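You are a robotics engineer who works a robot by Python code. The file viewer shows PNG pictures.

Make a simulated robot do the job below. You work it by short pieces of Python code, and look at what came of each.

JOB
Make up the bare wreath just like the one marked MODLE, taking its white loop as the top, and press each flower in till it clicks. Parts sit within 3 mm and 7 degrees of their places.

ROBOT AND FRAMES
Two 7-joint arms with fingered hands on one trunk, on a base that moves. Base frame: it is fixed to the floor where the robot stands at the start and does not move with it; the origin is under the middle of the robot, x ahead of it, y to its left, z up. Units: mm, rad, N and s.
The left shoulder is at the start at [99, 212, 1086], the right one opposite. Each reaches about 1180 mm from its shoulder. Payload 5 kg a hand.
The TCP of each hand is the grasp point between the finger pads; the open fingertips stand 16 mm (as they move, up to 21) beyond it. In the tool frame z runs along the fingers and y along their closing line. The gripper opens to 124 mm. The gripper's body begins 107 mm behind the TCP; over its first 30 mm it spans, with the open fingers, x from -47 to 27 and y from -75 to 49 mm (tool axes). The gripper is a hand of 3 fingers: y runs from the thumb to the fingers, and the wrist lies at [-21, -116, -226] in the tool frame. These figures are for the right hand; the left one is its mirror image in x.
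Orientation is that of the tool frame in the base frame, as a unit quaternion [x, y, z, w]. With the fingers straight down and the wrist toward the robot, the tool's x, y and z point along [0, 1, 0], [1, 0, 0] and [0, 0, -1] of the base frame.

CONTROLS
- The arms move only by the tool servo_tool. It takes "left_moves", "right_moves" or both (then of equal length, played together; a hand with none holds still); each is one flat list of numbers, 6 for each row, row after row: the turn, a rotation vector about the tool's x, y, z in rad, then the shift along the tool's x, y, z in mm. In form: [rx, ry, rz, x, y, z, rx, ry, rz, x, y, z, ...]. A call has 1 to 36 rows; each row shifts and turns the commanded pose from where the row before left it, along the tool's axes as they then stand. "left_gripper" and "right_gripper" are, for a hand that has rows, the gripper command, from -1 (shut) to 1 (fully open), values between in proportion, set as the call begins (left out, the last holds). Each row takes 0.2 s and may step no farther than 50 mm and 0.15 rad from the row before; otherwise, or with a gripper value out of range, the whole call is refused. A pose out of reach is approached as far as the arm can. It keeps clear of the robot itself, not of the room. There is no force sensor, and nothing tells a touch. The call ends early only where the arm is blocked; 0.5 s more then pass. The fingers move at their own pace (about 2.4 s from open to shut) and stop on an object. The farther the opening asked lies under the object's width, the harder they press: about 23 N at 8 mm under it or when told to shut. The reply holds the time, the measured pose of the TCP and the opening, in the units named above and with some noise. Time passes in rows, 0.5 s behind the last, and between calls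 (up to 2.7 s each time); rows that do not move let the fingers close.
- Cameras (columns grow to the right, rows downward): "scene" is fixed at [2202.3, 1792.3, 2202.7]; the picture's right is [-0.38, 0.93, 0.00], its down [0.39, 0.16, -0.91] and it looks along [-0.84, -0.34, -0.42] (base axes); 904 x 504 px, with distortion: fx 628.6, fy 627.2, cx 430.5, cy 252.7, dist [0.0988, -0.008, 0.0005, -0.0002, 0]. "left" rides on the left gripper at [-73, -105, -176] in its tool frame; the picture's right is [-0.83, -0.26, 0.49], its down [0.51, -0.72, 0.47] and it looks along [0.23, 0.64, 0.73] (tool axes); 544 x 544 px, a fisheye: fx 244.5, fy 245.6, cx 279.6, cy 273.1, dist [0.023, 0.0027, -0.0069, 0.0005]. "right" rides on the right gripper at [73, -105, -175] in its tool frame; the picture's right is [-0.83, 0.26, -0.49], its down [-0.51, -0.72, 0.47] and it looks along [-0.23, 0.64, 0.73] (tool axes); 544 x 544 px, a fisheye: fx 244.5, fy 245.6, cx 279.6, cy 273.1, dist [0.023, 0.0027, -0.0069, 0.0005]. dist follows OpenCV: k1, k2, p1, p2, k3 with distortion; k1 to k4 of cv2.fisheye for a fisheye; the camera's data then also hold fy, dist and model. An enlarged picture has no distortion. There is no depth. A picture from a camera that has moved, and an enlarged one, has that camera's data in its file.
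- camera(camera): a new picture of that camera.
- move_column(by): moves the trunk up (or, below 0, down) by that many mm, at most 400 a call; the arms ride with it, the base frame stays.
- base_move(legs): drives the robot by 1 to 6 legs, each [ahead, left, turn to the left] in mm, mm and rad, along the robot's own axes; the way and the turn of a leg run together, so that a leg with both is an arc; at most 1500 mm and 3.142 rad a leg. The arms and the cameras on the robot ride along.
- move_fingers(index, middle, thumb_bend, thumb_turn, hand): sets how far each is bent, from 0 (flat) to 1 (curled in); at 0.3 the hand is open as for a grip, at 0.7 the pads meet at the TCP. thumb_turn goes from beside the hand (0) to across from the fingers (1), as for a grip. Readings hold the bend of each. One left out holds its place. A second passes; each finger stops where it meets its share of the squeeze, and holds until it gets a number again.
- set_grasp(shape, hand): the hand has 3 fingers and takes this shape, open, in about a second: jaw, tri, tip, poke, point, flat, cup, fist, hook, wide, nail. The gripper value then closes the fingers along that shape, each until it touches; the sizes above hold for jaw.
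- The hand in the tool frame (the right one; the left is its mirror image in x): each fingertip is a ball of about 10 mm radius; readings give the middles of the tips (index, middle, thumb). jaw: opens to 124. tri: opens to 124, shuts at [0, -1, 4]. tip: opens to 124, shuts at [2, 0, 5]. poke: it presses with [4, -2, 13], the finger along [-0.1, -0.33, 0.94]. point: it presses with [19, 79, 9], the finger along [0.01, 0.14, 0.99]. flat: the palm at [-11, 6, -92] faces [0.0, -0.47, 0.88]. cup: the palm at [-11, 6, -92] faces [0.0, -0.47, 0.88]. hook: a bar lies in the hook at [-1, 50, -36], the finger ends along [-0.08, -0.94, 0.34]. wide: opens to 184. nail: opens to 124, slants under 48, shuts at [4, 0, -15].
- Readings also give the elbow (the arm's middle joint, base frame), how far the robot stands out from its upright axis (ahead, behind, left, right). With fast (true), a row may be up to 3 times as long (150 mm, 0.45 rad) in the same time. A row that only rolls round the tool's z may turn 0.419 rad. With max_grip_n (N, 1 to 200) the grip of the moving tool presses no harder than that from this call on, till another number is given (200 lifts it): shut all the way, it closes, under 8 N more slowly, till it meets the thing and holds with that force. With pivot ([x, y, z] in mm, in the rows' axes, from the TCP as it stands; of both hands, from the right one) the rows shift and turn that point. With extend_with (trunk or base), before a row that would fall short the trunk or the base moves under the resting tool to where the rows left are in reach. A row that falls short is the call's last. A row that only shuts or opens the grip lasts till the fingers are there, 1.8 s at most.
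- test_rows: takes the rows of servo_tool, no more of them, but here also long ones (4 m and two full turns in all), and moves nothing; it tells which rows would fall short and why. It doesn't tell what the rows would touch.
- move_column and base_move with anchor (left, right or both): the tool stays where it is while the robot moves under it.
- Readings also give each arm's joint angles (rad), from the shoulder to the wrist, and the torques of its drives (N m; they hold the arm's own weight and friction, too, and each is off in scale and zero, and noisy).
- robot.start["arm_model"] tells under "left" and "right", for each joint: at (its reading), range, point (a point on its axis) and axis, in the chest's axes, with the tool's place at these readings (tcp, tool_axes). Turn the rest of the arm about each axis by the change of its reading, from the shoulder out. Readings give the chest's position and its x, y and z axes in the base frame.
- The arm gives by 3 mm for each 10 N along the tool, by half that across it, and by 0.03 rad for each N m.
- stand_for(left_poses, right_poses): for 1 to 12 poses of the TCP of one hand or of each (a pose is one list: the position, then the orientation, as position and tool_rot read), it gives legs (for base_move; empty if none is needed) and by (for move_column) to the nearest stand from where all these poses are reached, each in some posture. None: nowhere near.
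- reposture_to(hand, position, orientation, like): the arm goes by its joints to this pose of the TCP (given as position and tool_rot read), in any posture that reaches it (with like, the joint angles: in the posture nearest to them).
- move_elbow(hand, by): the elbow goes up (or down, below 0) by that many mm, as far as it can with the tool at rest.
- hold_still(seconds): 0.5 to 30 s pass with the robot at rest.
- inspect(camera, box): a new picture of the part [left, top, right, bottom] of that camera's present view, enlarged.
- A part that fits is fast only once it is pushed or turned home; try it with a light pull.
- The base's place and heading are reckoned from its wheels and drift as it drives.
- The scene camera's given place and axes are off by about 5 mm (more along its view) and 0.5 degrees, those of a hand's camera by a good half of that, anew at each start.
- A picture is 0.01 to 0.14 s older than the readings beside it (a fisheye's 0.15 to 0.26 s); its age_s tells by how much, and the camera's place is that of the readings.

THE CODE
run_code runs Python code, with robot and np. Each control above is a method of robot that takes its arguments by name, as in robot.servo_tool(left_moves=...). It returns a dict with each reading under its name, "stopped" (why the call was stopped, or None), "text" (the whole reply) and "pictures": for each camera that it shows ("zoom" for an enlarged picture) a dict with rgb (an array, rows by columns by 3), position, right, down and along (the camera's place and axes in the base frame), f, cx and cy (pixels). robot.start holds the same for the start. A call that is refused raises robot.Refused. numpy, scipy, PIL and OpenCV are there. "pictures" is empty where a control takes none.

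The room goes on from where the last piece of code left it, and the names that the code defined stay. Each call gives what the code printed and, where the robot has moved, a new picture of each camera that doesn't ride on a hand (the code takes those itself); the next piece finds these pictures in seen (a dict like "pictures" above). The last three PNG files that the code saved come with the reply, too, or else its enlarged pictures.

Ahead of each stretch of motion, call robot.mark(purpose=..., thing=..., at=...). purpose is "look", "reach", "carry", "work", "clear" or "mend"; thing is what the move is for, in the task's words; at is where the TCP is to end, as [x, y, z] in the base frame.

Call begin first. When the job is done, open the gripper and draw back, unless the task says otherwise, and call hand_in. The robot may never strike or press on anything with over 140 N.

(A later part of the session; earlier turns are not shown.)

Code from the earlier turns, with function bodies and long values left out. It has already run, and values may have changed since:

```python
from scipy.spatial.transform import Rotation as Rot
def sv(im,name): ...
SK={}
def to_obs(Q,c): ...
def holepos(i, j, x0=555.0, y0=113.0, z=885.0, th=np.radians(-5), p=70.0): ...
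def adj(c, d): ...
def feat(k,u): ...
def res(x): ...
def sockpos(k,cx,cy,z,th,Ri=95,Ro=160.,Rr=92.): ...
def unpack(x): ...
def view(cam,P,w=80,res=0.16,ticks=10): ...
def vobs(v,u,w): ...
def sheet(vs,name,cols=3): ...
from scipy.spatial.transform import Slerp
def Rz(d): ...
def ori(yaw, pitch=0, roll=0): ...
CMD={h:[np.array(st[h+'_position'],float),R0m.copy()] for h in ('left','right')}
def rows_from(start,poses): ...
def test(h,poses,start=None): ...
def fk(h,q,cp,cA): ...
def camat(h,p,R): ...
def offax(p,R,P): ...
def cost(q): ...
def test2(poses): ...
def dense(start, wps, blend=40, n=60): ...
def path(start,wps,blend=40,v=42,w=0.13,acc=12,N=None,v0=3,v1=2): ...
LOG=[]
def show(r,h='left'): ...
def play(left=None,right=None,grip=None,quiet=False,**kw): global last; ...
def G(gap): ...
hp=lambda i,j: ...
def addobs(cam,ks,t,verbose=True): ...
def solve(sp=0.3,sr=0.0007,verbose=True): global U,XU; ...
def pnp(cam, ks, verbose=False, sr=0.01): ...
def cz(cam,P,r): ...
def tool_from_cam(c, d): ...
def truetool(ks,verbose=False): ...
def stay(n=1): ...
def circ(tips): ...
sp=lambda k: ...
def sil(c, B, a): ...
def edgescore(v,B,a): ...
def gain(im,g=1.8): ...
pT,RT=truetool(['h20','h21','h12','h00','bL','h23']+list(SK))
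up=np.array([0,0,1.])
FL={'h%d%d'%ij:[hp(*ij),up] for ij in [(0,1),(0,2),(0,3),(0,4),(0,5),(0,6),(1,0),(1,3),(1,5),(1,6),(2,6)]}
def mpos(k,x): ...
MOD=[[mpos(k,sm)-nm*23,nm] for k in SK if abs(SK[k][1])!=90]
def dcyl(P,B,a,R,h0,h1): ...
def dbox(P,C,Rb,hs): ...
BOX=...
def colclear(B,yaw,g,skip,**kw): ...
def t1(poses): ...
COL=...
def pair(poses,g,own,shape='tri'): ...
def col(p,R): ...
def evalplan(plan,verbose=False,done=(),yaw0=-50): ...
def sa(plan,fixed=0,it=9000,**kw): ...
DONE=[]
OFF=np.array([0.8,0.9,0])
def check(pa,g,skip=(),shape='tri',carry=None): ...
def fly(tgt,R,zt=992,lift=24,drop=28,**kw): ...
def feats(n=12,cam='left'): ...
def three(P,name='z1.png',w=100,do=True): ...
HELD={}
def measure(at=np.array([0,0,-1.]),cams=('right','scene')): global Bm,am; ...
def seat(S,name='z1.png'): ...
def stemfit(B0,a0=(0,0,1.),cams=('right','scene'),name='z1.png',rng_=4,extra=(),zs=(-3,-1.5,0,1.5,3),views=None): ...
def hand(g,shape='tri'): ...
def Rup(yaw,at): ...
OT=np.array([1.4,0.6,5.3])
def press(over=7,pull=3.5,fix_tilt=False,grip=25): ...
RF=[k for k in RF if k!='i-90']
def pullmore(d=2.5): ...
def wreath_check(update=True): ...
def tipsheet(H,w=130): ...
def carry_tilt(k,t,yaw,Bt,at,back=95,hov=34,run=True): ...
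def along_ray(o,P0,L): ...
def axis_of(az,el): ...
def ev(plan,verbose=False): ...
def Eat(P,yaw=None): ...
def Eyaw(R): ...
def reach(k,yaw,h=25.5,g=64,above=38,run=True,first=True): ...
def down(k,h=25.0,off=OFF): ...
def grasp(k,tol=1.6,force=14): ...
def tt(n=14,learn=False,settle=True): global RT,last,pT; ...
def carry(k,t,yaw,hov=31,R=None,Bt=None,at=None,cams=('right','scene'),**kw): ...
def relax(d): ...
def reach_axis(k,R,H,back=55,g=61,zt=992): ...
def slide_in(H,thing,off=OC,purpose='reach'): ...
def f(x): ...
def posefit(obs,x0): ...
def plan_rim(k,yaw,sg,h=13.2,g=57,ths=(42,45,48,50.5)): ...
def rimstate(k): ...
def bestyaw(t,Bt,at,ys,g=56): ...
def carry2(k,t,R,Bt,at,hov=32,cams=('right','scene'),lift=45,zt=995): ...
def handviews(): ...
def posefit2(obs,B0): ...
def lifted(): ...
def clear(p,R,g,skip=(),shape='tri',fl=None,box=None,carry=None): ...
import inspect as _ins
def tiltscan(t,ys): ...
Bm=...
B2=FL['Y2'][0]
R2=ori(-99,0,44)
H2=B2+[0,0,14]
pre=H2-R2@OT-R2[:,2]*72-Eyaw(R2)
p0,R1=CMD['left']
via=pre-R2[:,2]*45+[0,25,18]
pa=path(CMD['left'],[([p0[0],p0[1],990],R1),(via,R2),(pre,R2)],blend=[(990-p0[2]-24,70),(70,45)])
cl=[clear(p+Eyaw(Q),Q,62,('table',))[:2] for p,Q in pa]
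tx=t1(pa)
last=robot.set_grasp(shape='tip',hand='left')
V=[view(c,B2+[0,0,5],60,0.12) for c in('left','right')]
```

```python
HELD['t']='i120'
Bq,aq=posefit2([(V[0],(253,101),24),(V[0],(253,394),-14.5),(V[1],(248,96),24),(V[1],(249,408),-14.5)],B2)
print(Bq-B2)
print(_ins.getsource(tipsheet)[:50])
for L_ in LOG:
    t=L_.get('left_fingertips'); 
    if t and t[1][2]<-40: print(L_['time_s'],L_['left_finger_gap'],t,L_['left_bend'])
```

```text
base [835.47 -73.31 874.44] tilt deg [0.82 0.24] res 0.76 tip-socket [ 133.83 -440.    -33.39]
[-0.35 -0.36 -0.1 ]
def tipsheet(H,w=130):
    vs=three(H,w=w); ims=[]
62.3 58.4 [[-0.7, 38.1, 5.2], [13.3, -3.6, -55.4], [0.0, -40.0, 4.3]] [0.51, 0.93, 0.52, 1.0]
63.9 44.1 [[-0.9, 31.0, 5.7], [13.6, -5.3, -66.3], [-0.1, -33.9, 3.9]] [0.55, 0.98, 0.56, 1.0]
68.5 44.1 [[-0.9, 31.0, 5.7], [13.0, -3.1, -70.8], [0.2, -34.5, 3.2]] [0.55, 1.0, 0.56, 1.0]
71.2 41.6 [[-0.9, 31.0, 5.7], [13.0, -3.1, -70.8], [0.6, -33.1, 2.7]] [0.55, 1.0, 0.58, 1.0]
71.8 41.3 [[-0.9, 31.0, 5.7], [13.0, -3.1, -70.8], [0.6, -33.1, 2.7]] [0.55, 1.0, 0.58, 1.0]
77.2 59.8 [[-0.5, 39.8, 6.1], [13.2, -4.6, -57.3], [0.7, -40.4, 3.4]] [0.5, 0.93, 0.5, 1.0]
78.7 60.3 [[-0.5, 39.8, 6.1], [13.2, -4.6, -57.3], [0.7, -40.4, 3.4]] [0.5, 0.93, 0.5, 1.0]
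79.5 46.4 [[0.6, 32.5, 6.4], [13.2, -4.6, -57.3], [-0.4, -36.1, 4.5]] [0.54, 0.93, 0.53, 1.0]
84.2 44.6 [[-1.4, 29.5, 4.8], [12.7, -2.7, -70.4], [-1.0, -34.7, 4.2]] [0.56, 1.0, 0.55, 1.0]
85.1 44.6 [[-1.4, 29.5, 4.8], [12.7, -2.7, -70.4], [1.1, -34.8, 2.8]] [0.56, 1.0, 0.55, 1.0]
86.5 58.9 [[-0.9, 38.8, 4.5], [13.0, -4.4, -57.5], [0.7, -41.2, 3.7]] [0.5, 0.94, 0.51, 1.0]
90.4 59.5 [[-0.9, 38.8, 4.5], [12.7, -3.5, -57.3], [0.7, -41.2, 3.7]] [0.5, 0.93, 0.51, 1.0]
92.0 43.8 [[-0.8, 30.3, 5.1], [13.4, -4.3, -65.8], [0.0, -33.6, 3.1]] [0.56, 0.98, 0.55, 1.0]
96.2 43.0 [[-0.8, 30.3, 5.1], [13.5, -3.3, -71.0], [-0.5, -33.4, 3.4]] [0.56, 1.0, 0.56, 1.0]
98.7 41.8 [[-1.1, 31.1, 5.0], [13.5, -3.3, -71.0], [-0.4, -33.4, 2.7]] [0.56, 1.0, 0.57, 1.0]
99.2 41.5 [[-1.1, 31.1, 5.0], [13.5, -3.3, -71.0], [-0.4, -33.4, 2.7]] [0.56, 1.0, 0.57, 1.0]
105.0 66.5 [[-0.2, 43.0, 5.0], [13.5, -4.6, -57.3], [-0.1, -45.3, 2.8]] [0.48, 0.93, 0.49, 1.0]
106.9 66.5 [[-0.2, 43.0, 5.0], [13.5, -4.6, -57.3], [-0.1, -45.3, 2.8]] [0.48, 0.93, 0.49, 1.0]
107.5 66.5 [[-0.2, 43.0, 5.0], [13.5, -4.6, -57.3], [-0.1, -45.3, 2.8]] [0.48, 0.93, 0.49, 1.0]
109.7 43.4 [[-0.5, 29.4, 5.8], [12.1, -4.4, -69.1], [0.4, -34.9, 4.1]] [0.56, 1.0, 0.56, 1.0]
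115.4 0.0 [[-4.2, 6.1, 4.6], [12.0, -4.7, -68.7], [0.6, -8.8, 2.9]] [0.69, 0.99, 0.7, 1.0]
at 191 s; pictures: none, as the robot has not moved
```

```python
B2=(Bq+B2)/2; FL['Y2'][0]=B2; H2=B2+[0,0,13.7]
d=H2-R2[:,2]*36-(pT+RT@OT); p0=CMD['left'][0].copy()
pa=[(p0+d*s,R2) for s in (0.03,0.12,0.3,0.55,0.8,0.95,1)]
print([clear(p+pT-p0,Q,g,(),'tip')[:2] for (p,Q),g in zip(pa,(117,110,100,90,80,70,66))])
robot.mark(purpose='reach',thing='yellow flower',at=(p0+d+R2[:,2]*36).tolist())
r=play(pa,grip=G(66)); tt(); print((H2-pT)@RT-OT)
vs=tipsheet(H2-R2[:,2]*20,w=150)
```

```text
[(34.0, 'model'), (34.5, 'model'), (30.6, 'model'), (24.6, 'model'), (20.0, 'model'), (17.4, 'Y2'), (14.8, 'Y2')]
t 193.5 stop None left pos [806.5 -71.  918.2] err [ 1.17 -0.26  1.9 ] rot err deg [-0.16  0.3   0.26] gap 65.1 
  tips [[-0.1, 41.8, 4.9], [13.0, -4.0, -57.5], [-0.2, -41.9, 4.3]] bend [0.49, 0.93, 0.49, 1.0] 
  q [2.187, 0.642, -1.534, 1.873, 1.244, -0.684, -0.607] elbow [503.9, 467.4, 1082.8] chest z 1099.4 
  tau [45.65, -2.71, 17.49, 3.98, -0.71, 1.54, 0.18]
 pnp left 5 pts, median/max err 0.02 0.05 bad: [] d [ 3.71  2.25 -0.72] [0.89 1.06 4.44]
 true [805.71 -68.03 916.15] true-read [ 0.44  2.86 -3.21] true-cmd [ 0.38  2.7  -0.15] rot true-cmd deg [0.09 0.07 0.15]
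[ 1.08 -0.13 35.9 ]
 pnp right 10 pts, median/max err 0.03 0.14 bad: [] d [ 0.91 -0.22  1.28] [-1.5  -2.15  2.91]
at 194 s; pictures: scene, z1.png
```

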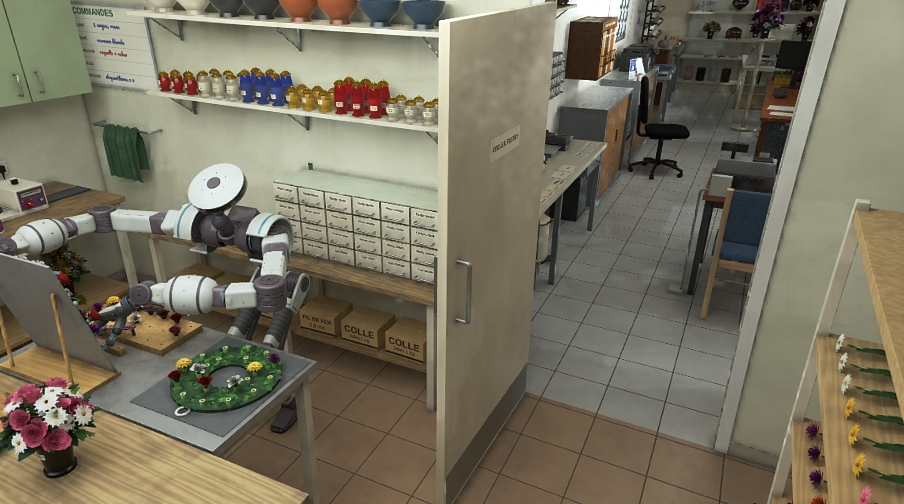

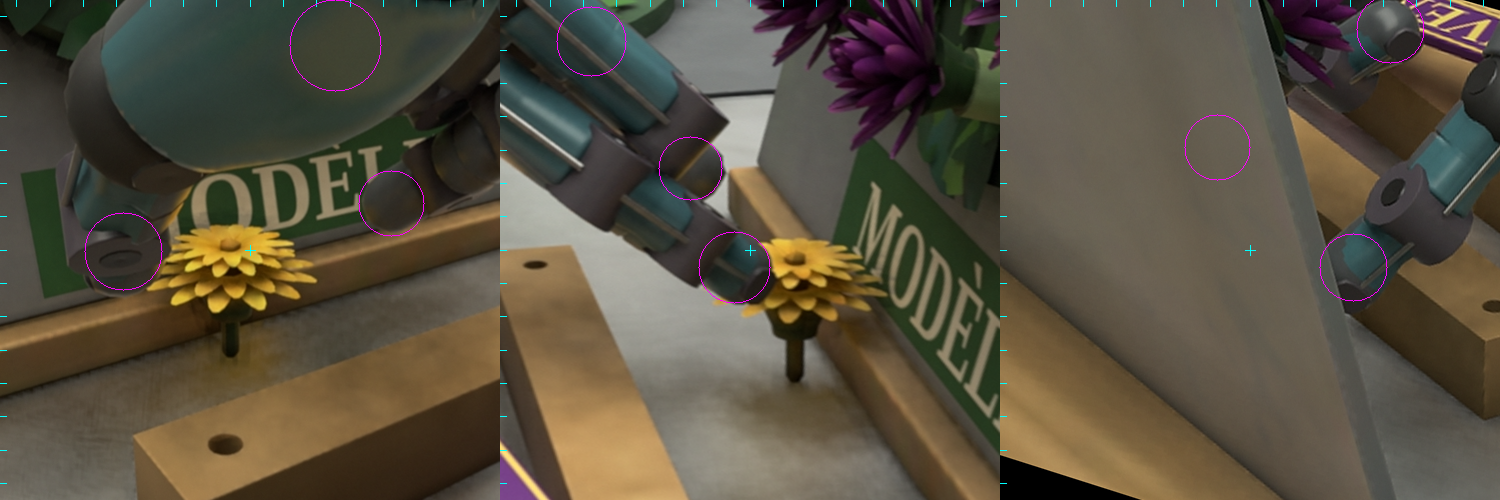

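```python
e=slide_in(H2,'yellow flower',off=OT)
T=pT+(np.array(last['left_fingertips'])[[0,2]]+[2,0.8,0])@RT.T; print('tips rel base',T-B2,'mid',T.mean(0)-B2)
vs=tipsheet(H2,w=110)
```

```text
t 195.9 stop None left pos [831.  -74.6 893.4] err [ 0.27 -0.08  2.21] rot err deg [-0.12  0.19  0.16] gap 66.7 
  tips [[0.0, 42.7, 5.1], [13.0, -4.0, -57.5], [0.4, -43.8, 4.0]] bend [0.48, 0.93, 0.49, 1.0] 
  q [2.152, 0.611, -1.543, 1.799, 1.253, -0.649, -0.665] elbow [511.0, 456.2, 1065.5] chest z 1099.4 
  tau [46.62, -1.98, 18.96, 3.4, -0.62, 1.58, 0.16]
 pnp left 3 pts, median/max err 0.00 0.01 bad: [] d [ 2.46  1.08 -1.42] [1.06 2.43 5.49]
 true [830.77 -72.33 890.92] true-read [-0.69  2.33 -2.03] true-cmd [ 0.04  2.2  -0.27] rot true-cmd deg [0.13 0.01 0.12]
target - grasp point, in tool [ 0.26 -0.55  0.1 ]
tips rel base [[ -6.67 -42.94  14.05]
 [  6.22  42.6   15.32]] mid [-0.23 -0.17 14.69]
 pnp right 10 pts, median/max err 0.03 0.15 bad: [] d [ 0.75 -0.28  1.49] [-1.48 -2.25  2.81]
at 196 s; pictures: scene, z1.png
```

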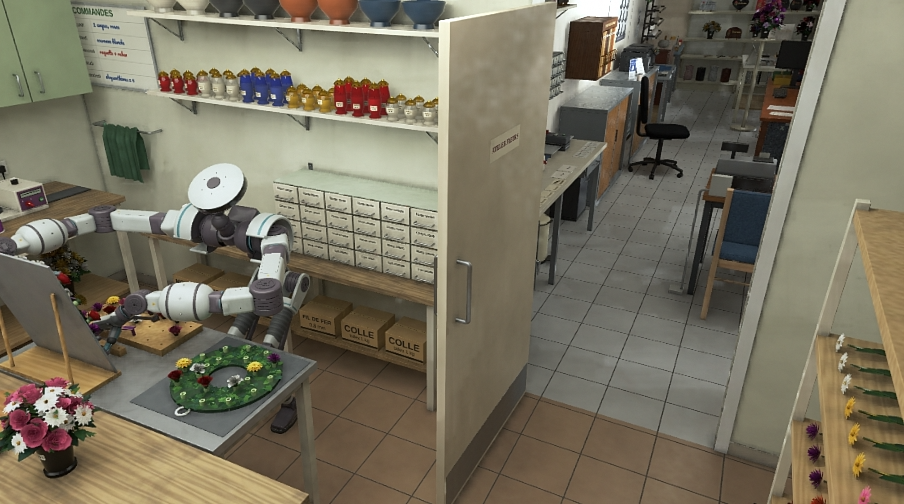

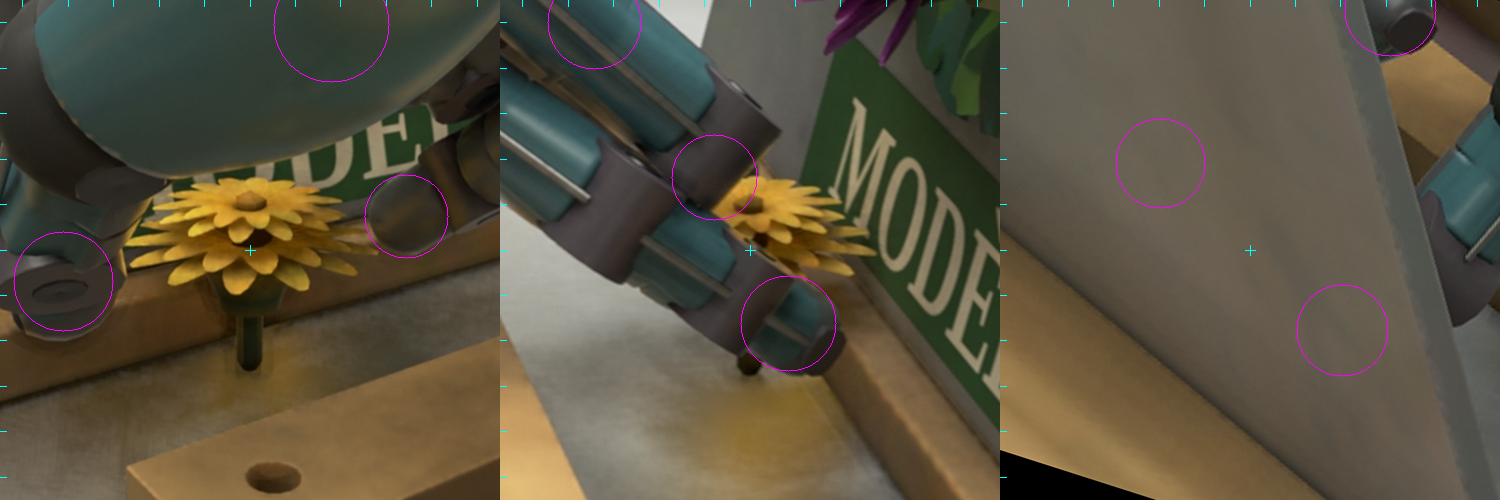

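```python
p0,R=CMD['left']; p1=p0+[0.2,0,-1.1]
robot.mark(purpose='reach',thing='yellow flower',at=p1.tolist())
r=play([(p1,R)]*3,grip=-1,max_grip_n=6); tt()
T=pT+(np.array(last['left_fingertips'])[[0,2]]+[2,0.8,0])@RT.T; print('tips rel base',T-B2,'mid',T.mean(0)-B2, last['left_finger_gap'])
vs=tipsheet(H2,w=110)
```

```text
t 197.6 stop None left pos [830.8 -73.9 891.7] err [-0.13  0.62  1.61] rot err deg [-0.06  0.19  0.31] gap 47.5 
  tips [[-0.6, 32.9, 5.2], [13.3, -3.6, -56.9], [-0.3, -36.1, 3.9]] bend [0.54, 0.93, 0.54, 1.0] 
  q [2.152, 0.611, -1.543, 1.796, 1.255, -0.649, -0.667] elbow [511.0, 456.2, 1065.5] chest z 1099.4 
  tau [46.81, -2.45, 17.09, 4.09, -0.54, 1.09, 0.18]
 pnp left 4 pts, median/max err 0.04 0.05 bad: [] d [ 2.21  2.22 -1.24] [1.45 1.97 5.29]
 true [831.77 -71.99 889.79] true-read [ 0.33  2.73 -1.78] true-cmd [ 0.84  2.54 -0.3 ] rot true-cmd deg [0.11 0.1  0.14]
tips rel base [[ -4.7  -31.82  12.54]
 [  5.44  35.42  13.73]] mid [ 0.37  1.8  13.14] 46.5
 pnp right 10 pts, median/max err 0.05 0.38 bad: [] d [ 0.72 -0.49  1.69] [-1.55 -2.28  2.72]
at 198 s; pictures: scene, z1.png
```

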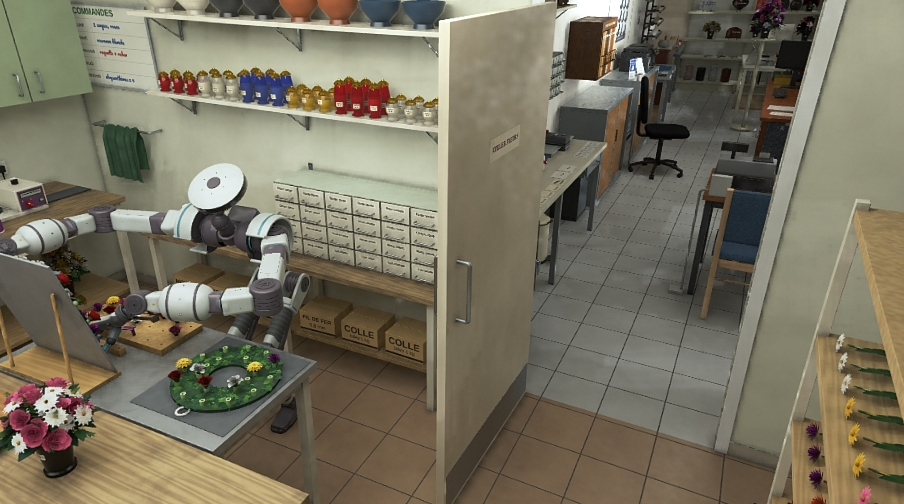

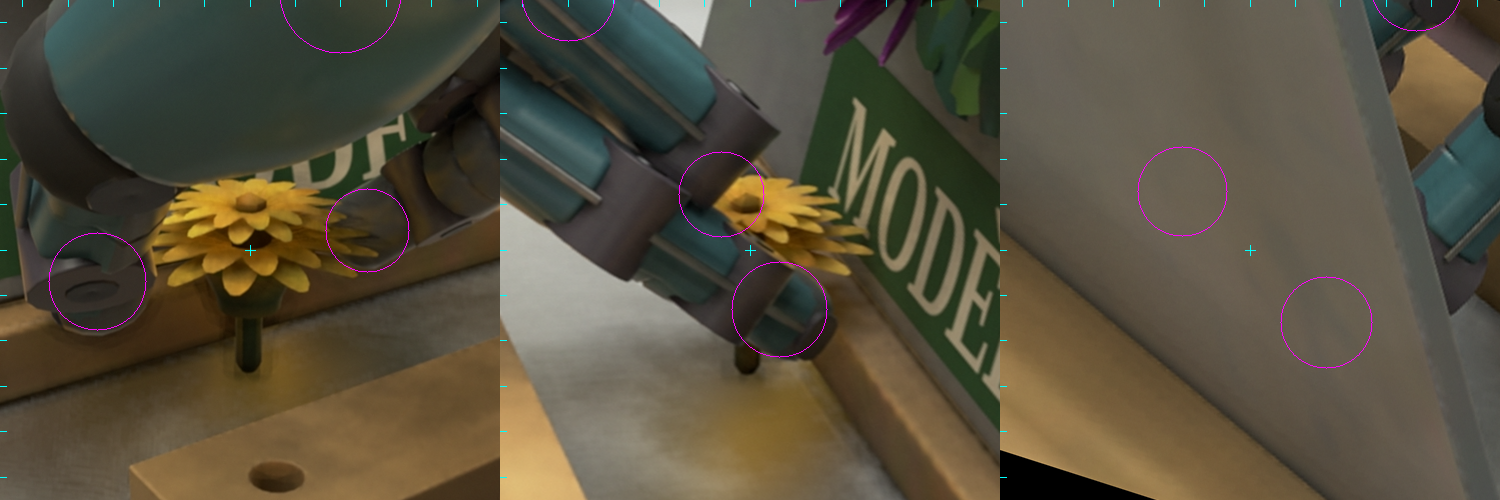

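```python
Bt=(B2+[0.2,0.6,0]-pT)@RT; at=up@RT; print(Bt,at)
carry_tilt('Y2','i120',-99,Bt,at,run=False)
```

```text
[-7.64 -0.07 13.88] [ 0.69 -0.   -0.72]
[(9.6, 'easel'), (12.3, 'model'), (16.9, 'model'), (17.0, 'model'), (42.0, 'model'), (56.9, 'rib'), (60.1, 'rib'), (63.9, 'board'), (65.4, 'board'), (72.6, 'board'), (73.4, 'o75'), (65.4, 'o75'), (59.6, 'o75'), (66.5, 'o75'), (67.7, 'sock i120'), (51.3, 'sock i120'), (34.1, 'sock i120'), (22.6, 'sock i120'), (17.5, 'sock i120')]
every row is in reach
at 198 s; pictures: scene
```

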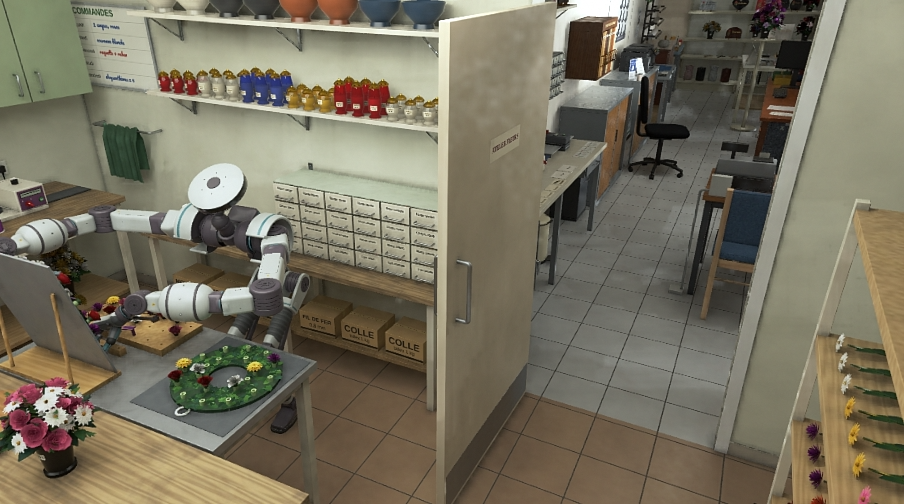

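```python
carry_tilt('Y2','i120',-99,Bt,at,hov=33)
```

```text
[(9.6, 'easel'), (12.3, 'model'), (16.8, 'model'), (17.1, 'model'), (42.1, 'model'), (56.9, 'rib'), (60.2, 'rib'), (63.9, 'board'), (65.4, 'board'), (72.8, 'board'), (73.2, 'o75'), (65.4, 'o75'), (59.6, 'o75'), (66.7, 'o75'), (67.2, 'sock i120'), (50.5, 'sock i120'), (33.1, 'sock i120'), (21.6, 'sock i120'), (16.5, 'sock i120')]
every row is in reach
t 202.3 stop None left pos [698.6 366.3 939.6] err [ 0.48  0.13 -0.04] rot err deg [ 0.11 -0.04  0.19] gap 46.1 
  tips [[-0.8, 31.9, 4.9], [12.7, -2.9, -70.8], [-0.3, -36.1, 3.9]] bend [0.55, 1.0, 0.54, 1.0] 
  q [2.025, 1.485, -1.328, 1.997, 2.119, -0.815, -1.682] elbow [170.6, 686.3, 1084.6] chest z 1103.7 
  tau [23.53, 1.4, 15.97, 2.9, 0.57, 1.12, -0.11]
 pnp left 8 pts, median/max err 0.07 0.11 bad: [] d [ 2.82  3.2  -0.98] [-0.09  0.95  2.26]
 true [697.52 369.04 938.18] true-read [ 1.38  3.55 -2.31] true-cmd [-0.61  2.87 -1.46] rot true-cmd deg [ 0.26 -0.08  0.03]
 pnp right 8 pts, median/max err 0.06 0.10 bad: [] d [ 0.77 -0.27  1.48] [-1.5  -2.24  2.86]
 stem: base [701.68 369.25 923.83] tip [700.99 369.07 906.84] axis [0.04 0.01 1.  ] tilt deg [2.32 0.62] scores [1.16, 1.38]
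 tip-socket [-0.4   2.45 16.01] in tool [-7.02 -0.77 13.17]
at 203 s; pictures: scene, z1.png
```

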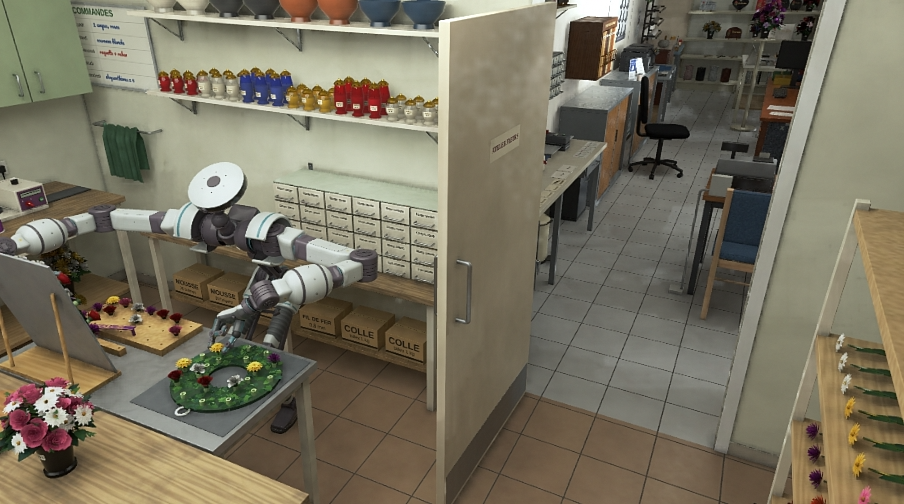

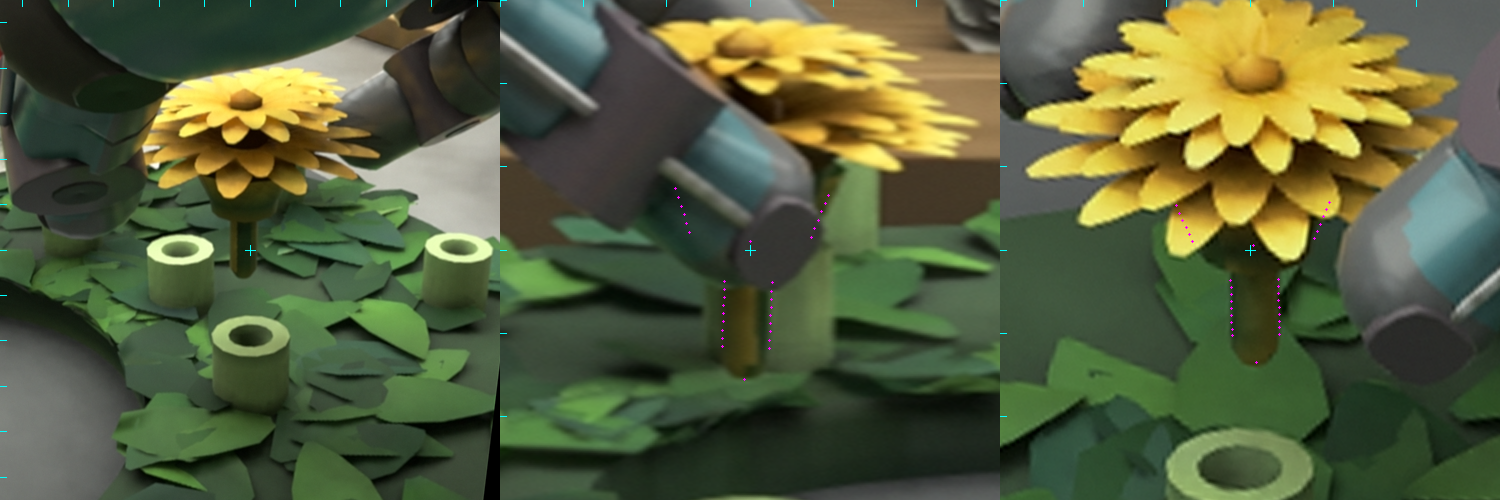

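```python
V=handviews()
Bm,am=posefit2([(V[0],(245,99),24),(V[0],(243,273),-14.5),(V[1],(238,44),24),(V[1],(243,375),-14.5),(V[2],(255,72),24),(V[2],(254,354),-14.5)],Bm)
print((Bm-pT)@RT); sheet(V,'z1.png')
```

```text
base [700.76 368.69 923.  ] tilt deg [-0.67 -0.61] res 1.03 tip-socket [-0.44  2.26 15.17]
[-8.18 -0.07 13.19]
at 203 s; pictures: z1.png
```

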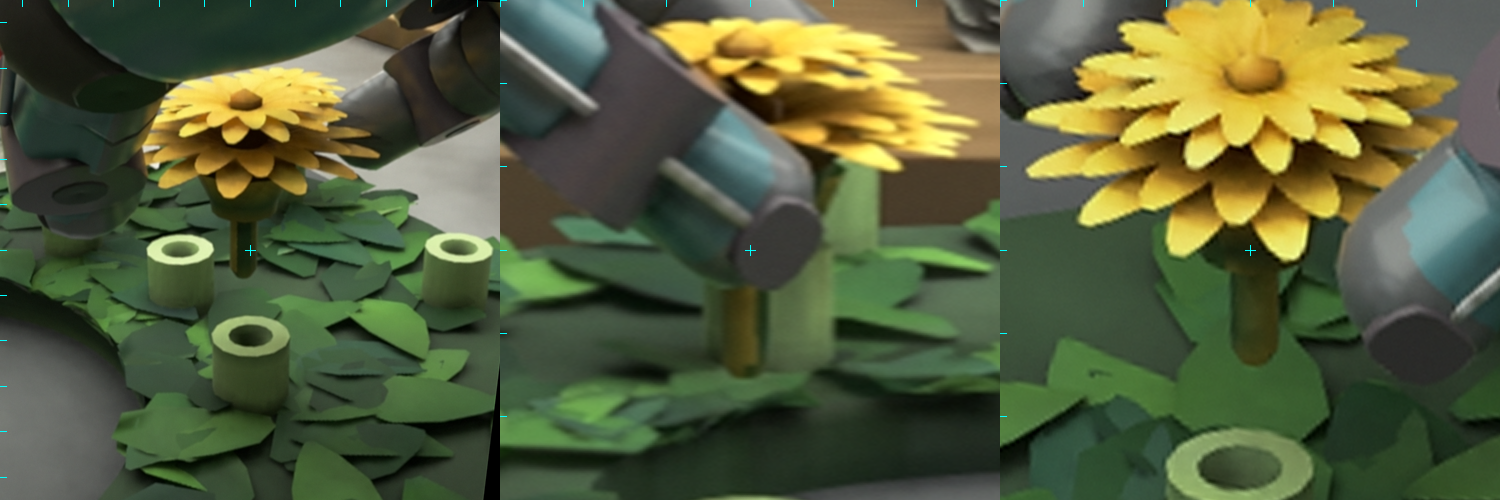

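```python
S=sp('i120'); p0,R=CMD['left']; p0=p0.copy(); dxy=(S-(Bm-14*am))*[1,1,0]; h=Bm[2]-S[2]
HELD['Bt']=(Bm-pT)@RT; atY=am@RT
robot.mark(purpose='carry',thing='yellow flower',at=(p0+dxy+[0,0,-h]).tolist())
r=play([(p0+dxy*0.9+[0,0,-3],R),(p0+dxy+[0,0,-9],R),(p0+dxy+[0,0,19.5-h],R)]); tt()
Bm=pT+RT@HELD['Bt']; am=RT@atY; print('tip-socket',Bm-17*am-S)
pnp('right',[k for k in RF if k not in FL])
sheet([view(c,S+[0,0,4],40,0.08) for c in('left','right','scene')],'z1.png')
```

```text
t 203.8 stop None left pos [697.5 363.  928.1] err [-1.1  -0.95  1.13] rot err deg [0.16 0.06 0.08] gap 46.1 
  tips [[-0.8, 31.9, 4.9], [12.7, -2.9, -70.8], [-0.3, -36.1, 3.9]] bend [0.55, 1.0, 0.54, 1.0] 
  q [2.004, 1.484, -1.335, 2.002, 2.114, -0.792, -1.693] elbow [174.7, 685.1, 1088.0] chest z 1103.7 
  tau [23.33, 3.46, 16.44, 3.48, 0.44, 1.24, -0.03]
 pnp left 6 pts, median/max err 0.05 0.13 bad: [] d [ 3.29  2.76 -2.14] [1.11 2.54 3.45]
 true [697.7  366.53 925.5 ] true-read [ 0.04  4.16 -2.61] true-cmd [-0.9   2.58 -1.47] rot true-cmd deg [ 0.26 -0.09  0.02]
tip-socket [-0.25 -0.26  2.49]
 pnp right 7 pts, median/max err 0.05 0.11 bad: [] d [ 0.85 -0.28  1.35] [-1.43 -2.16  2.81]
at 204 s; pictures: scene, z1.png
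```

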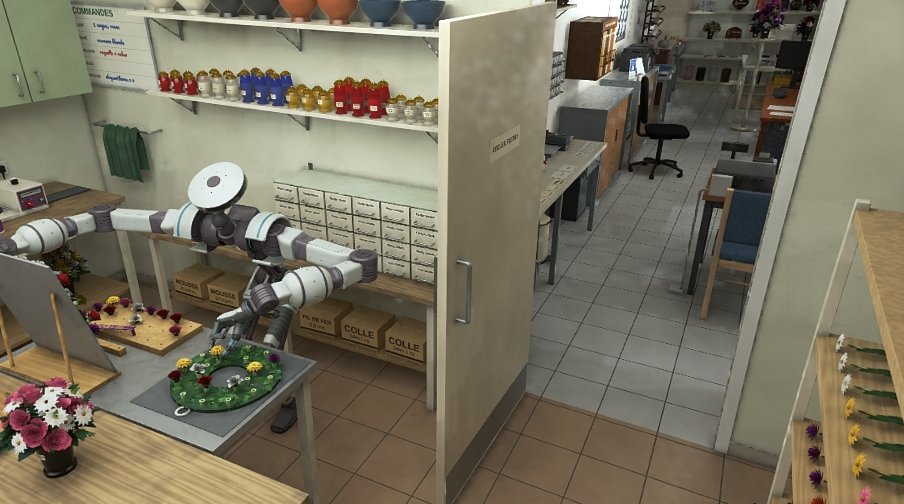

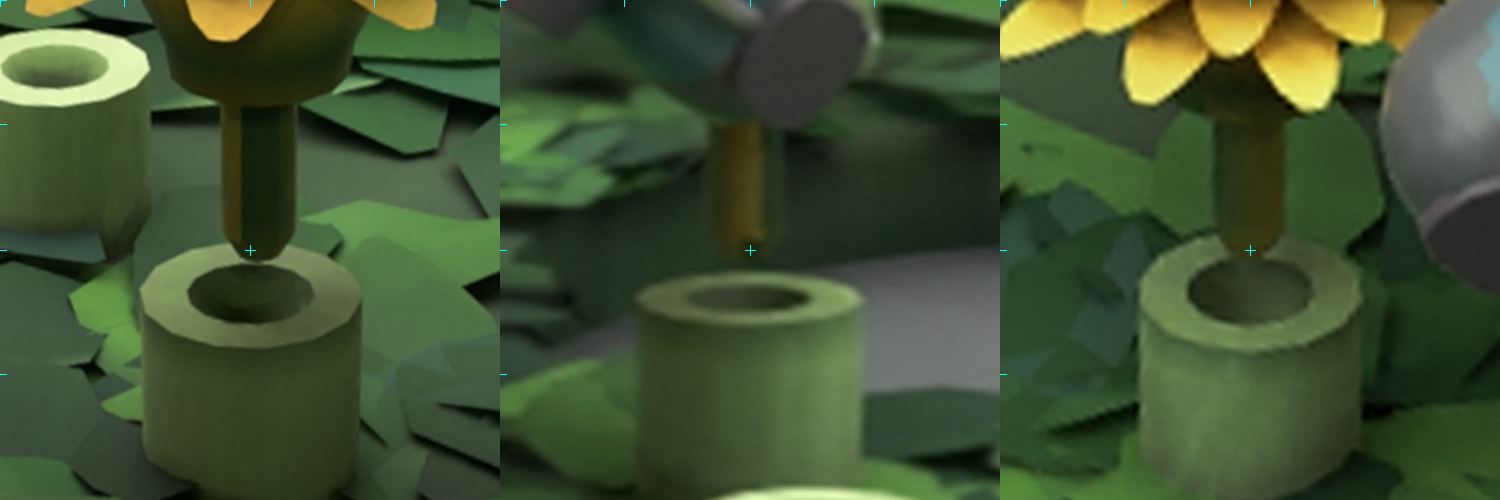

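```python
p0,R=CMD['left']; p0=p0.copy(); h=Bm[2]-S[2]; dxy=(S-(Bm-14*am))*[1,1,0]; tau0=np.array(last['left_joint torques']); z0=pT[2]-h
robot.mark(purpose='work',thing='yellow flower',at=(p0+[0,0,-h]).tolist())
r=play([(p0+dxy+[0,0,z-h],R) for z in (15,10,5,1,-3,-5.5,-6,-6)],grip=-1,max_grip_n=13); tt()
print('hand above seated',pT[2]-z0,'dtau',np.array(last['left_joint torques'])-tau0)
pnp('right',[k for k in RF if k not in FL])
sheet([gain(view(c,S+[0,0,8],70,0.14)['im'],1.3) for c in('left','right','scene')],'z1.png')
```

```text
t 206.0 stop None left pos [697.8 363.1 906. ] err [-1.08 -1.14  4.52] rot err deg [ 0.16 -0.2   0.33] gap 44.9 
  tips [[-1.3, 31.2, 4.6], [13.6, -1.9, -71.2], [1.6, -35.0, 3.4]] bend [0.55, 1.0, 0.55, 1.0] 
  q [1.965, 1.484, -1.344, 2.002, 2.11, -0.754, -1.723] elbow [174.3, 684.9, 1081.6] chest z 1102.6 
  tau [18.29, 2.82, 11.82, 4.96, 0.42, 0.34, 0.06]
 pnp left 6 pts, median/max err 0.07 0.09 bad: [] d [ 3.63  1.84 -0.91] [1.09 2.43 3.95]
 true [697.65 367.41 903.71] true-read [-0.06  2.81 -3.34] true-cmd [-1.23  3.17  2.23] rot true-cmd deg [ 0.42 -0.29  0.28]
hand above seated -2.3025779175171692 dtau [-6.03 -1.99 -4.44 -1.77  0.07 -1.18  0.13]
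 pnp right 7 pts, median/max err 0.03 0.10 bad: [] d [ 2.38 -0.28  0.69] [-1.21 -1.11 -0.96]
at 207 s; pictures: scene, z1.png
```

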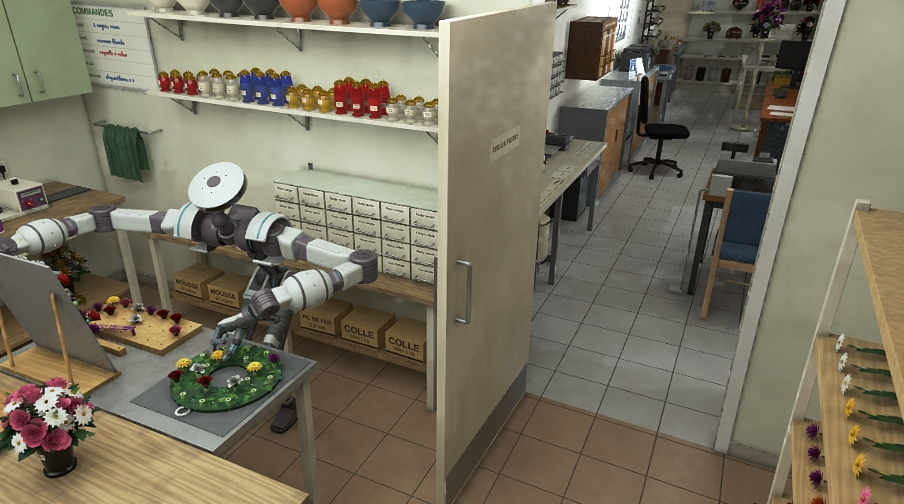

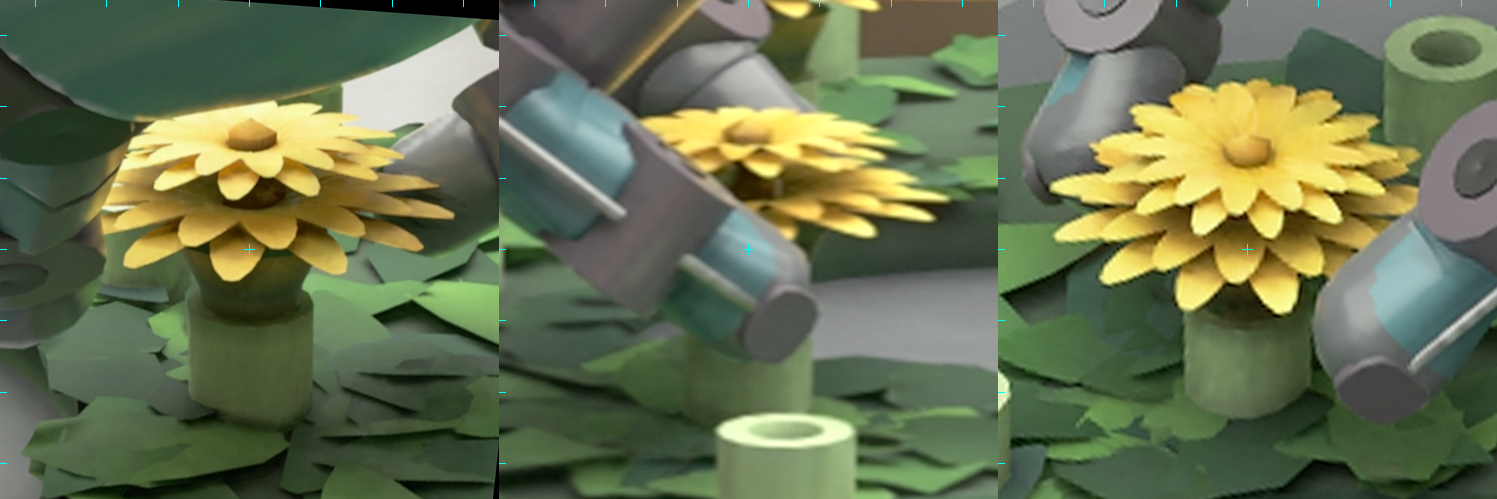

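```python
FL['i120']=[S,up]; DONE.append(('Y2','i120'))
p0,R=CMD['left']; p0=p0.copy()
robot.mark(purpose='work',thing='yellow flower',at=(p0+[0,0,10]).tolist())
r=play([(p0+[0,0,z],R) for z in (6,10,10)]); tt()
print('hand above seated',pT[2]-z0,'dtau',np.array(last['left_joint torques'])-tau0); lifted(); seat(S)
```

```text
t 207.4 stop None left pos [698.2 364.4 911.5] err [-0.68  0.16  0.02] rot err deg [0.42 0.04 0.06] gap 43.6 
  tips [[-1.3, 31.2, 4.6], [13.6, -1.9, -71.2], [-1.5, -35.4, 3.9]] bend [0.55, 1.0, 0.56, 1.0] 
  q [1.97, 1.48, -1.333, 1.998, 2.105, -0.771, -1.712] elbow [177.9, 685.5, 1081.6] chest z 1102.9 
  tau [25.99, 4.05, 19.28, 2.35, 0.9, 1.65, 0.03]
 pnp left 4 pts, median/max err 0.64 1.74 bad: ['o-15', 'o15'] d [ 8.69  2.37 -0.83] [  2.18 -13.87   0.82]
 true [699.43 367.4  906.45] true-read [-0.14  3.49 -5.02] true-cmd [ 0.54  3.16 -5.03] rot true-cmd deg [-0.21 -0.5  -0.02]
hand above seated 0.43737761363615846 dtau [ 2.26  0.01  1.59  0.24  0.43  0.39 -0.06]
 sockets risen by [('i90', 3.1), ('o105', 4.1), ('i180', 3.0)]
 pnp right 5 pts, median/max err 0.02 0.04 bad: [] d [2.77 0.74 0.11] [-1.32 -0.88  0.3 ]
at 208 s; pictures: scene, z1.png
```

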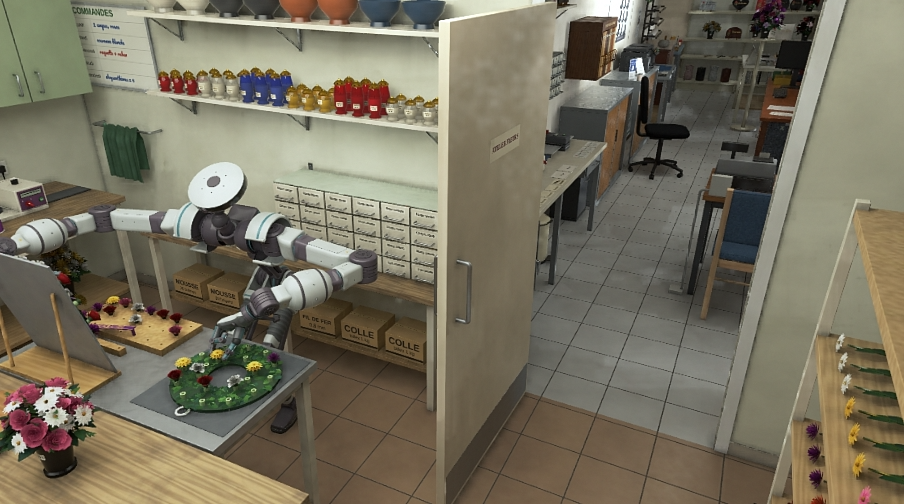

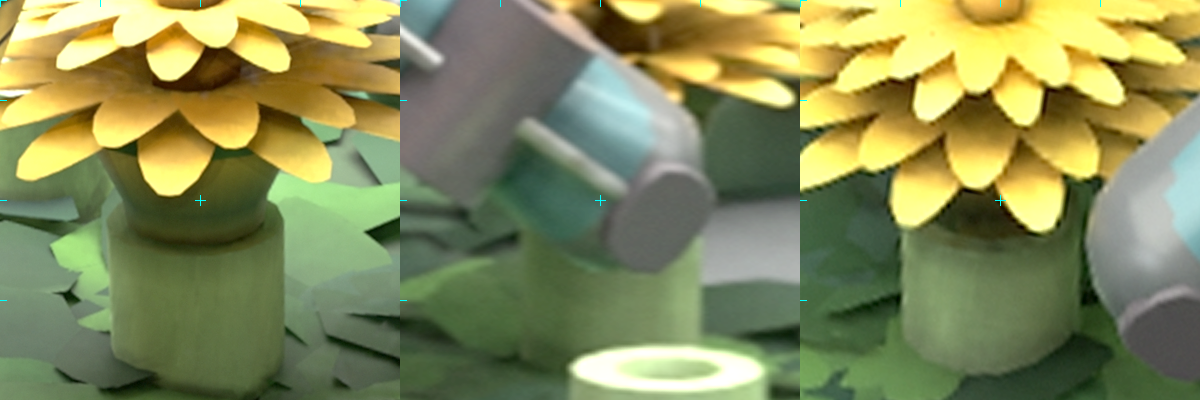

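```python
relax(4.5)
FL0={k:v for k,v in FL.items()}; BOX0=dict(BOX)
def pickc(k,y,h=25,g=64):
    R=ori(y); return min(clear(FL[k][0]+[0,0,h+dz]-R@OFF,R,g,(k,'table')) for dz in (0,15,30))[:2]
def placec(t,y,h=25,g=60):
    R=ori(y); return min(clear(sp(t)+[0,0,h+dz]-R@OFF,R,g,(t,'table','wreath')) for dz in (-3,10,25))[:2]
YS=[-100,-90,-80,-65,-50,-40,-27,-15,2.5,15,25,40]
order=[('h26','o-165'),('h02','o105'),('h04','i180'),('W5','o15'),('h16','o165'),('h15','o-45'),('h03','o135'),('h13','o-15'),('h01','o-105'),('h06','o-75')]
print('   ',YS)
for k,t in order:
    h=18 if COL[k]=='Y' or k=='h06' else 25
    print(k,FL[k][0].round(0),[int(pickc(k,y,h)[0]) for y in YS]); FL.pop(k)
    print(t,sp(t).round(0),[int(placec(t,y,h)[0]) for y in YS]); FL[t]=[sp(t),up]
FL.clear(); FL.update(FL0); print(COL)
```

```text
[-100, -90, -80, -65, -50, -40, -27, -15, 2.5, 15, 25, 40]
h26 [ 658. -316.  887.] [10, 10, 10, 9, 10, 4, -4, -10, -10, -4, 1, 9]
o-165 [605. 499. 891.] [6, 14, 22, 35, 47, 47, 35, 25, 18, 5, -3, -12]
h02 [542. -25. 887.] [-16, -15, -17, -12, 0, 1, 3, 9, 9, 9, 9, 2]
o105 [701. 294. 891.] [-8, -8, -7, -1, 10, 1, -9, -12, -11, -11, -5, 8]
h04 [ 531. -165.  887.] [-16, -15, -17, -12, 0, 1, 3, 9, 9, 6, 2, 2]
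i180 [661. 453. 891.] [11, 3, 0, -2, -8, -8, -7, -1, 12, 15, 7, 0]
W5 [ 753. -354.  875.] [4, 24, 40, 34, 25, 21, 17, 14, 15, 20, 26, 28]
o15 [906. 390. 891.] [-8, 0, 8, -2, -8, -8, -7, -1, 12, 17, 9, 0]
h16 [ 588. -310.  887.] [-12, -11, -7, 1, 9, 4, -4, -10, -10, -4, 1, 2]
o165 [598. 416. 891.] [-2, -2, 1, 10, 22, 19, 13, 3, -13, -14, -14, -14]
h15 [ 594. -240.  887.] [9, 9, 9, 9, 9, 4, -4, -10, -10, -4, 1, 9]
o-45 [878. 548. 891.] [13, 18, 21, 30, 34, 25, 15, 5, -6, -8, -8, -4]
h03 [536. -95. 887.] [9, 9, 9, 9, 2, -7, -15, -17, -16, -17, -12, 0]
o135 [633. 341. 891.] [13, 5, 0, -3, -12, -11, -11, -11, -14, -14, -14, -14]
h13 [ 606. -101.  887.] [9, 9, 9, 9, 9, 9, 5, 1, 0, 0, 0, 2]
o-15 [913. 473. 891.] [-11, -10, -12, -5, 1, 6, 16, 13, 0, -7, -8, -7]
h01 [548.  45. 887.] [9, 9, 9, 9, 9, 9, 9, 9, 9, 6, 2, 4]
o-105 [727. 602. 891.] [-14, -14, -14, -8, 6, 13, 19, 17, 4, -1, -2, 1]
h06 [ 519. -304.  887.] [-12, -12, -12, 0, 2, 2, 2, 2, 2, 2, 2, 2]
o-75 [810. 595. 891.] [-21, -17, -21, -17, -12, -11, -11, -11, -2, 2, 9, 16]
{'h01': 'R', 'h02': 'R', 'h15': 'R', 'R_t': 'R', 'h04': 'W', 'h13': 'W', 'W_t': 'W', 'W5': 'W', 'W_ly': 'W', 'h06': 'Y', 'Y_t': 'Y', 'Y2': 'Y', 'Y3': 'Y', 'h03': 'P', 'h16': 'P', 'h26': 'P', 'P_t': 'P', 'rib': 'B', 'YA': 'Y', 'YB': 'Y', 'Y3_': 'Y'}
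at 208 s; pictures: scene
```

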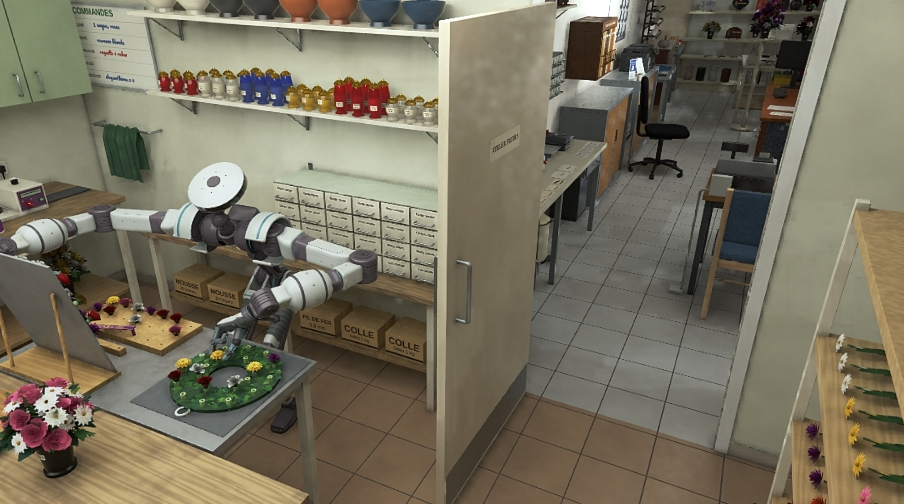

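```python
import itertools
YS=np.array([-100,-95,-90,-85,-80,-72,-65,-57,-50,-45,-40,-34,-27,-21,-15,-8,2.5,8,13,19,25,32,40])
SRC=['h01','h02','h15','h04','h13','W5','h03','h16','h26','h06']; TG=['o-45','o105','o-105','i180','o15','o-15','o135','o165','o-165','o-75']
TCOL=dict(zip(TG,'RRRWWWPPPY'))
def pts(P,y,h,g,dzs):
    R=ori(y); Sx=hand(g); return np.vstack([P+[0,0,h+dz]-R@OFF+Sx[:,:3]@R.T for dz in dzs]),np.tile(Sx[:,3],len(dzs))
def dfl(Pp,rad,B,yellow): return float((dcyl(Pp,B,up,25,10,22 if yellow else 33)-rad).min())
YEL={'h06','o75','i120','i-120','o-75'}
PK={};PL={}
for k in SRC:
    h=18 if k=='h06' else 25; base=[];tab=[]
    for y in YS:
        Pp,rad=pts(FL[k][0],y,h,64,(0,15,30))
        b=min([dfl(Pp,rad,FL[o][0],False) for o in('h05','h10')]+[float((dbox(Pp,*BOX[o])-rad).min()) for o in('rib','easel','ebase','bar')]+[float((dcyl(Pp,B_,a_,26,0,35)-rad).min()) for B_,a_ in MOD])
        base.append(b); tab.append([99 if o==k else dfl(Pp,rad,FL[o][0],o in YEL) for o in SRC])
    PK[k]=(np.array(base),np.array(tab))
for t in TG:
    h=18 if t=='o-75' else 25; base=[];tab=[]
    for y in YS:
        Pp,rad=pts(sp(t),y,h,60,(-3,10,25))
        base.append(min(dfl(Pp,rad,FL[o][0],o in YEL) for o in FL if o in SK)); tab.append([99 if o==t else dfl(Pp,rad,sp(o),o in YEL) for o in TG])
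    PL[t]=(np.array(base),np.array(tab))
pen=lambda c:np.where(c<12,(12-c)**2*3,0)+np.where(c<16,16-c,0)
D=np.abs(YS[:,None]-YS[None,:])*0.15
beam={(0,0):[(np.abs(YS+99)*0.15,None)]}
# DP over (sources taken, targets filled, last yaw)
cur={(0,0):(np.abs(YS+99)*0.1,[[] for y in YS])}
for step in range(10):
    nx={}
    for (ms,mt),(cv,hist) in cur.items():
        M=cv[:,None]+(D if step else 0*D+np.where(np.eye(len(YS)),0,1e3)); j0=M.argmin(0); c0=M.min(0)
        rem=[i for i in range(10) if not ms>>i&1]; fil=[i for i in range(10) if mt>>i&1]
        pl={j:np.minimum(PL[TG[j]][0],PL[TG[j]][1][:,fil].min(1) if fil else 99) for j in range(10) if not mt>>j&1}
        for i in rem:
            ck=np.minimum(PK[SRC[i]][0],PK[SRC[i]][1][:,rem].min(1)); M2=(c0+pen(ck))[:,None]+D; j1=M2.argmin(0); c1=M2.min(0)
            for j,ct in pl.items():
                if TCOL[TG[j]]!=COL[SRC[i]]: continue
                c2=c1+pen(ct); key=(ms|1<<i,mt|1<<j)
                if key not in nx: nx[key]=(np.full(len(YS),1e9),[None]*len(YS))
                for q in np.where(c2<nx[key][0])[0]:
                    nx[key][0][q]=c2[q]; nx[key][1][q]=hist[j0[j1[q]]]+[(SRC[i],YS[j1[q]],round(ck[j1[q]],1),TG[j],YS[q],round(ct[q],1))]
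    cur=nx
(cv,hist),=cur.values(); q=(cv+np.abs(YS-9.4)*0.15).argmin(); print(cv[q])
for s_ in hist[q]: print(s_)
```

```text
61.59539688216959
('h26', np.float64(-85.0), np.float64(26.6), 'o-165', np.float64(-85.0), np.float64(18.2))
('h13', np.float64(-100.0), np.float64(16.4), 'i180', np.float64(-100.0), np.float64(12.4))
('h03', np.float64(-27.0), np.float64(17.9), 'o165', np.float64(-45.0), np.float64(21.3))
('h02', np.float64(-45.0), np.float64(17.7), 'o105', np.float64(-50.0), np.float64(12.2))
('h16', np.float64(-50.0), np.float64(11.5), 'o135', np.float64(-100.0), np.float64(13.0))
('h15', np.float64(-100.0), np.float64(18.5), 'o-45', np.float64(-34.0), np.float64(20.9))
('h04', np.float64(-27.0), np.float64(17.9), 'o-15', np.float64(-27.0), np.float64(16.6))
('h01', np.float64(-27.0), np.float64(43.8), 'o-105', np.float64(-15.0), np.float64(17.0))
('W5', np.float64(-8.0), np.float64(30.4), 'o15', np.float64(8.0), np.float64(16.8))
('h06', np.float64(8.0), np.float64(26.3), 'o-75', np.float64(32.0), np.float64(15.3))
at 208 s; pictures: none, as the robot has not moved
```

```python
PLAN=[(s_[0],float(s_[1]),s_[3],float(s_[4])) for s_ in hist[q]]
k='h26'; R=ori(-85); tgt=FL[k][0]+[0,0,25.5+48]-R@OFF-Eyaw(R); p0,R1=CMD['left']
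sl=Slerp([0,1],Rot.from_matrix([R1,R]))
pa=path(CMD['left'],[([p0[0]-15,p0[1],1000],R1),([tgt[0],tgt[1],1000],R),(tgt,R)],blend=[(1000-p0[2]-30,80),(80,1000-tgt[2]-5)])
print([clear(p+Eyaw(Q),Q,63,('table',),'tip')[:2] for p,Q in pa]); tx=t1(pa); print(tx)
print([[clear(tgt+Eyaw(R)-[0,0,dz],R,g,('table',k))[:2] for dz in (0,15,30,48)] for g in (124,100,80,64)])
```

```text
[(4.6, 'i120'), (5.8, 'i120'), (27.5, 'i120'), (53.2, 'i120'), (61.4, 'i120'), (75.4, 'i120'), (83.0, 'h10'), (72.2, 'h10'), (71.0, 'h10'), (71.8, 'h10'), (69.6, 'h10'), (64.5, 'rib'), (66.8, 'rib'), (63.5, 'rib'), (66.0, 'rib'), (70.3, 'rib'), (75.4, 'rib'), (67.8, 'h26'), (63.4, 'h26'), (56.7, 'h26'), (45.0, 'h26'), (33.7, 'h26'), (28.3, 'h26')]
every row is in reach
[[(37.9, 'h15'), (27.9, 'h15'), (21.9, 'h15'), (11.0, 'board')], [(39.9, 'h15'), (30.3, 'h15'), (24.8, 'h15'), (11.0, 'board')], [(42.7, 'h15'), (33.8, 'h15'), (28.8, 'h15'), (11.0, 'board')], [(45.8, 'h15'), (37.5, 'h15'), (28.7, 'board'), (11.0, 'board')]]
at 208 s; pictures: scene
```

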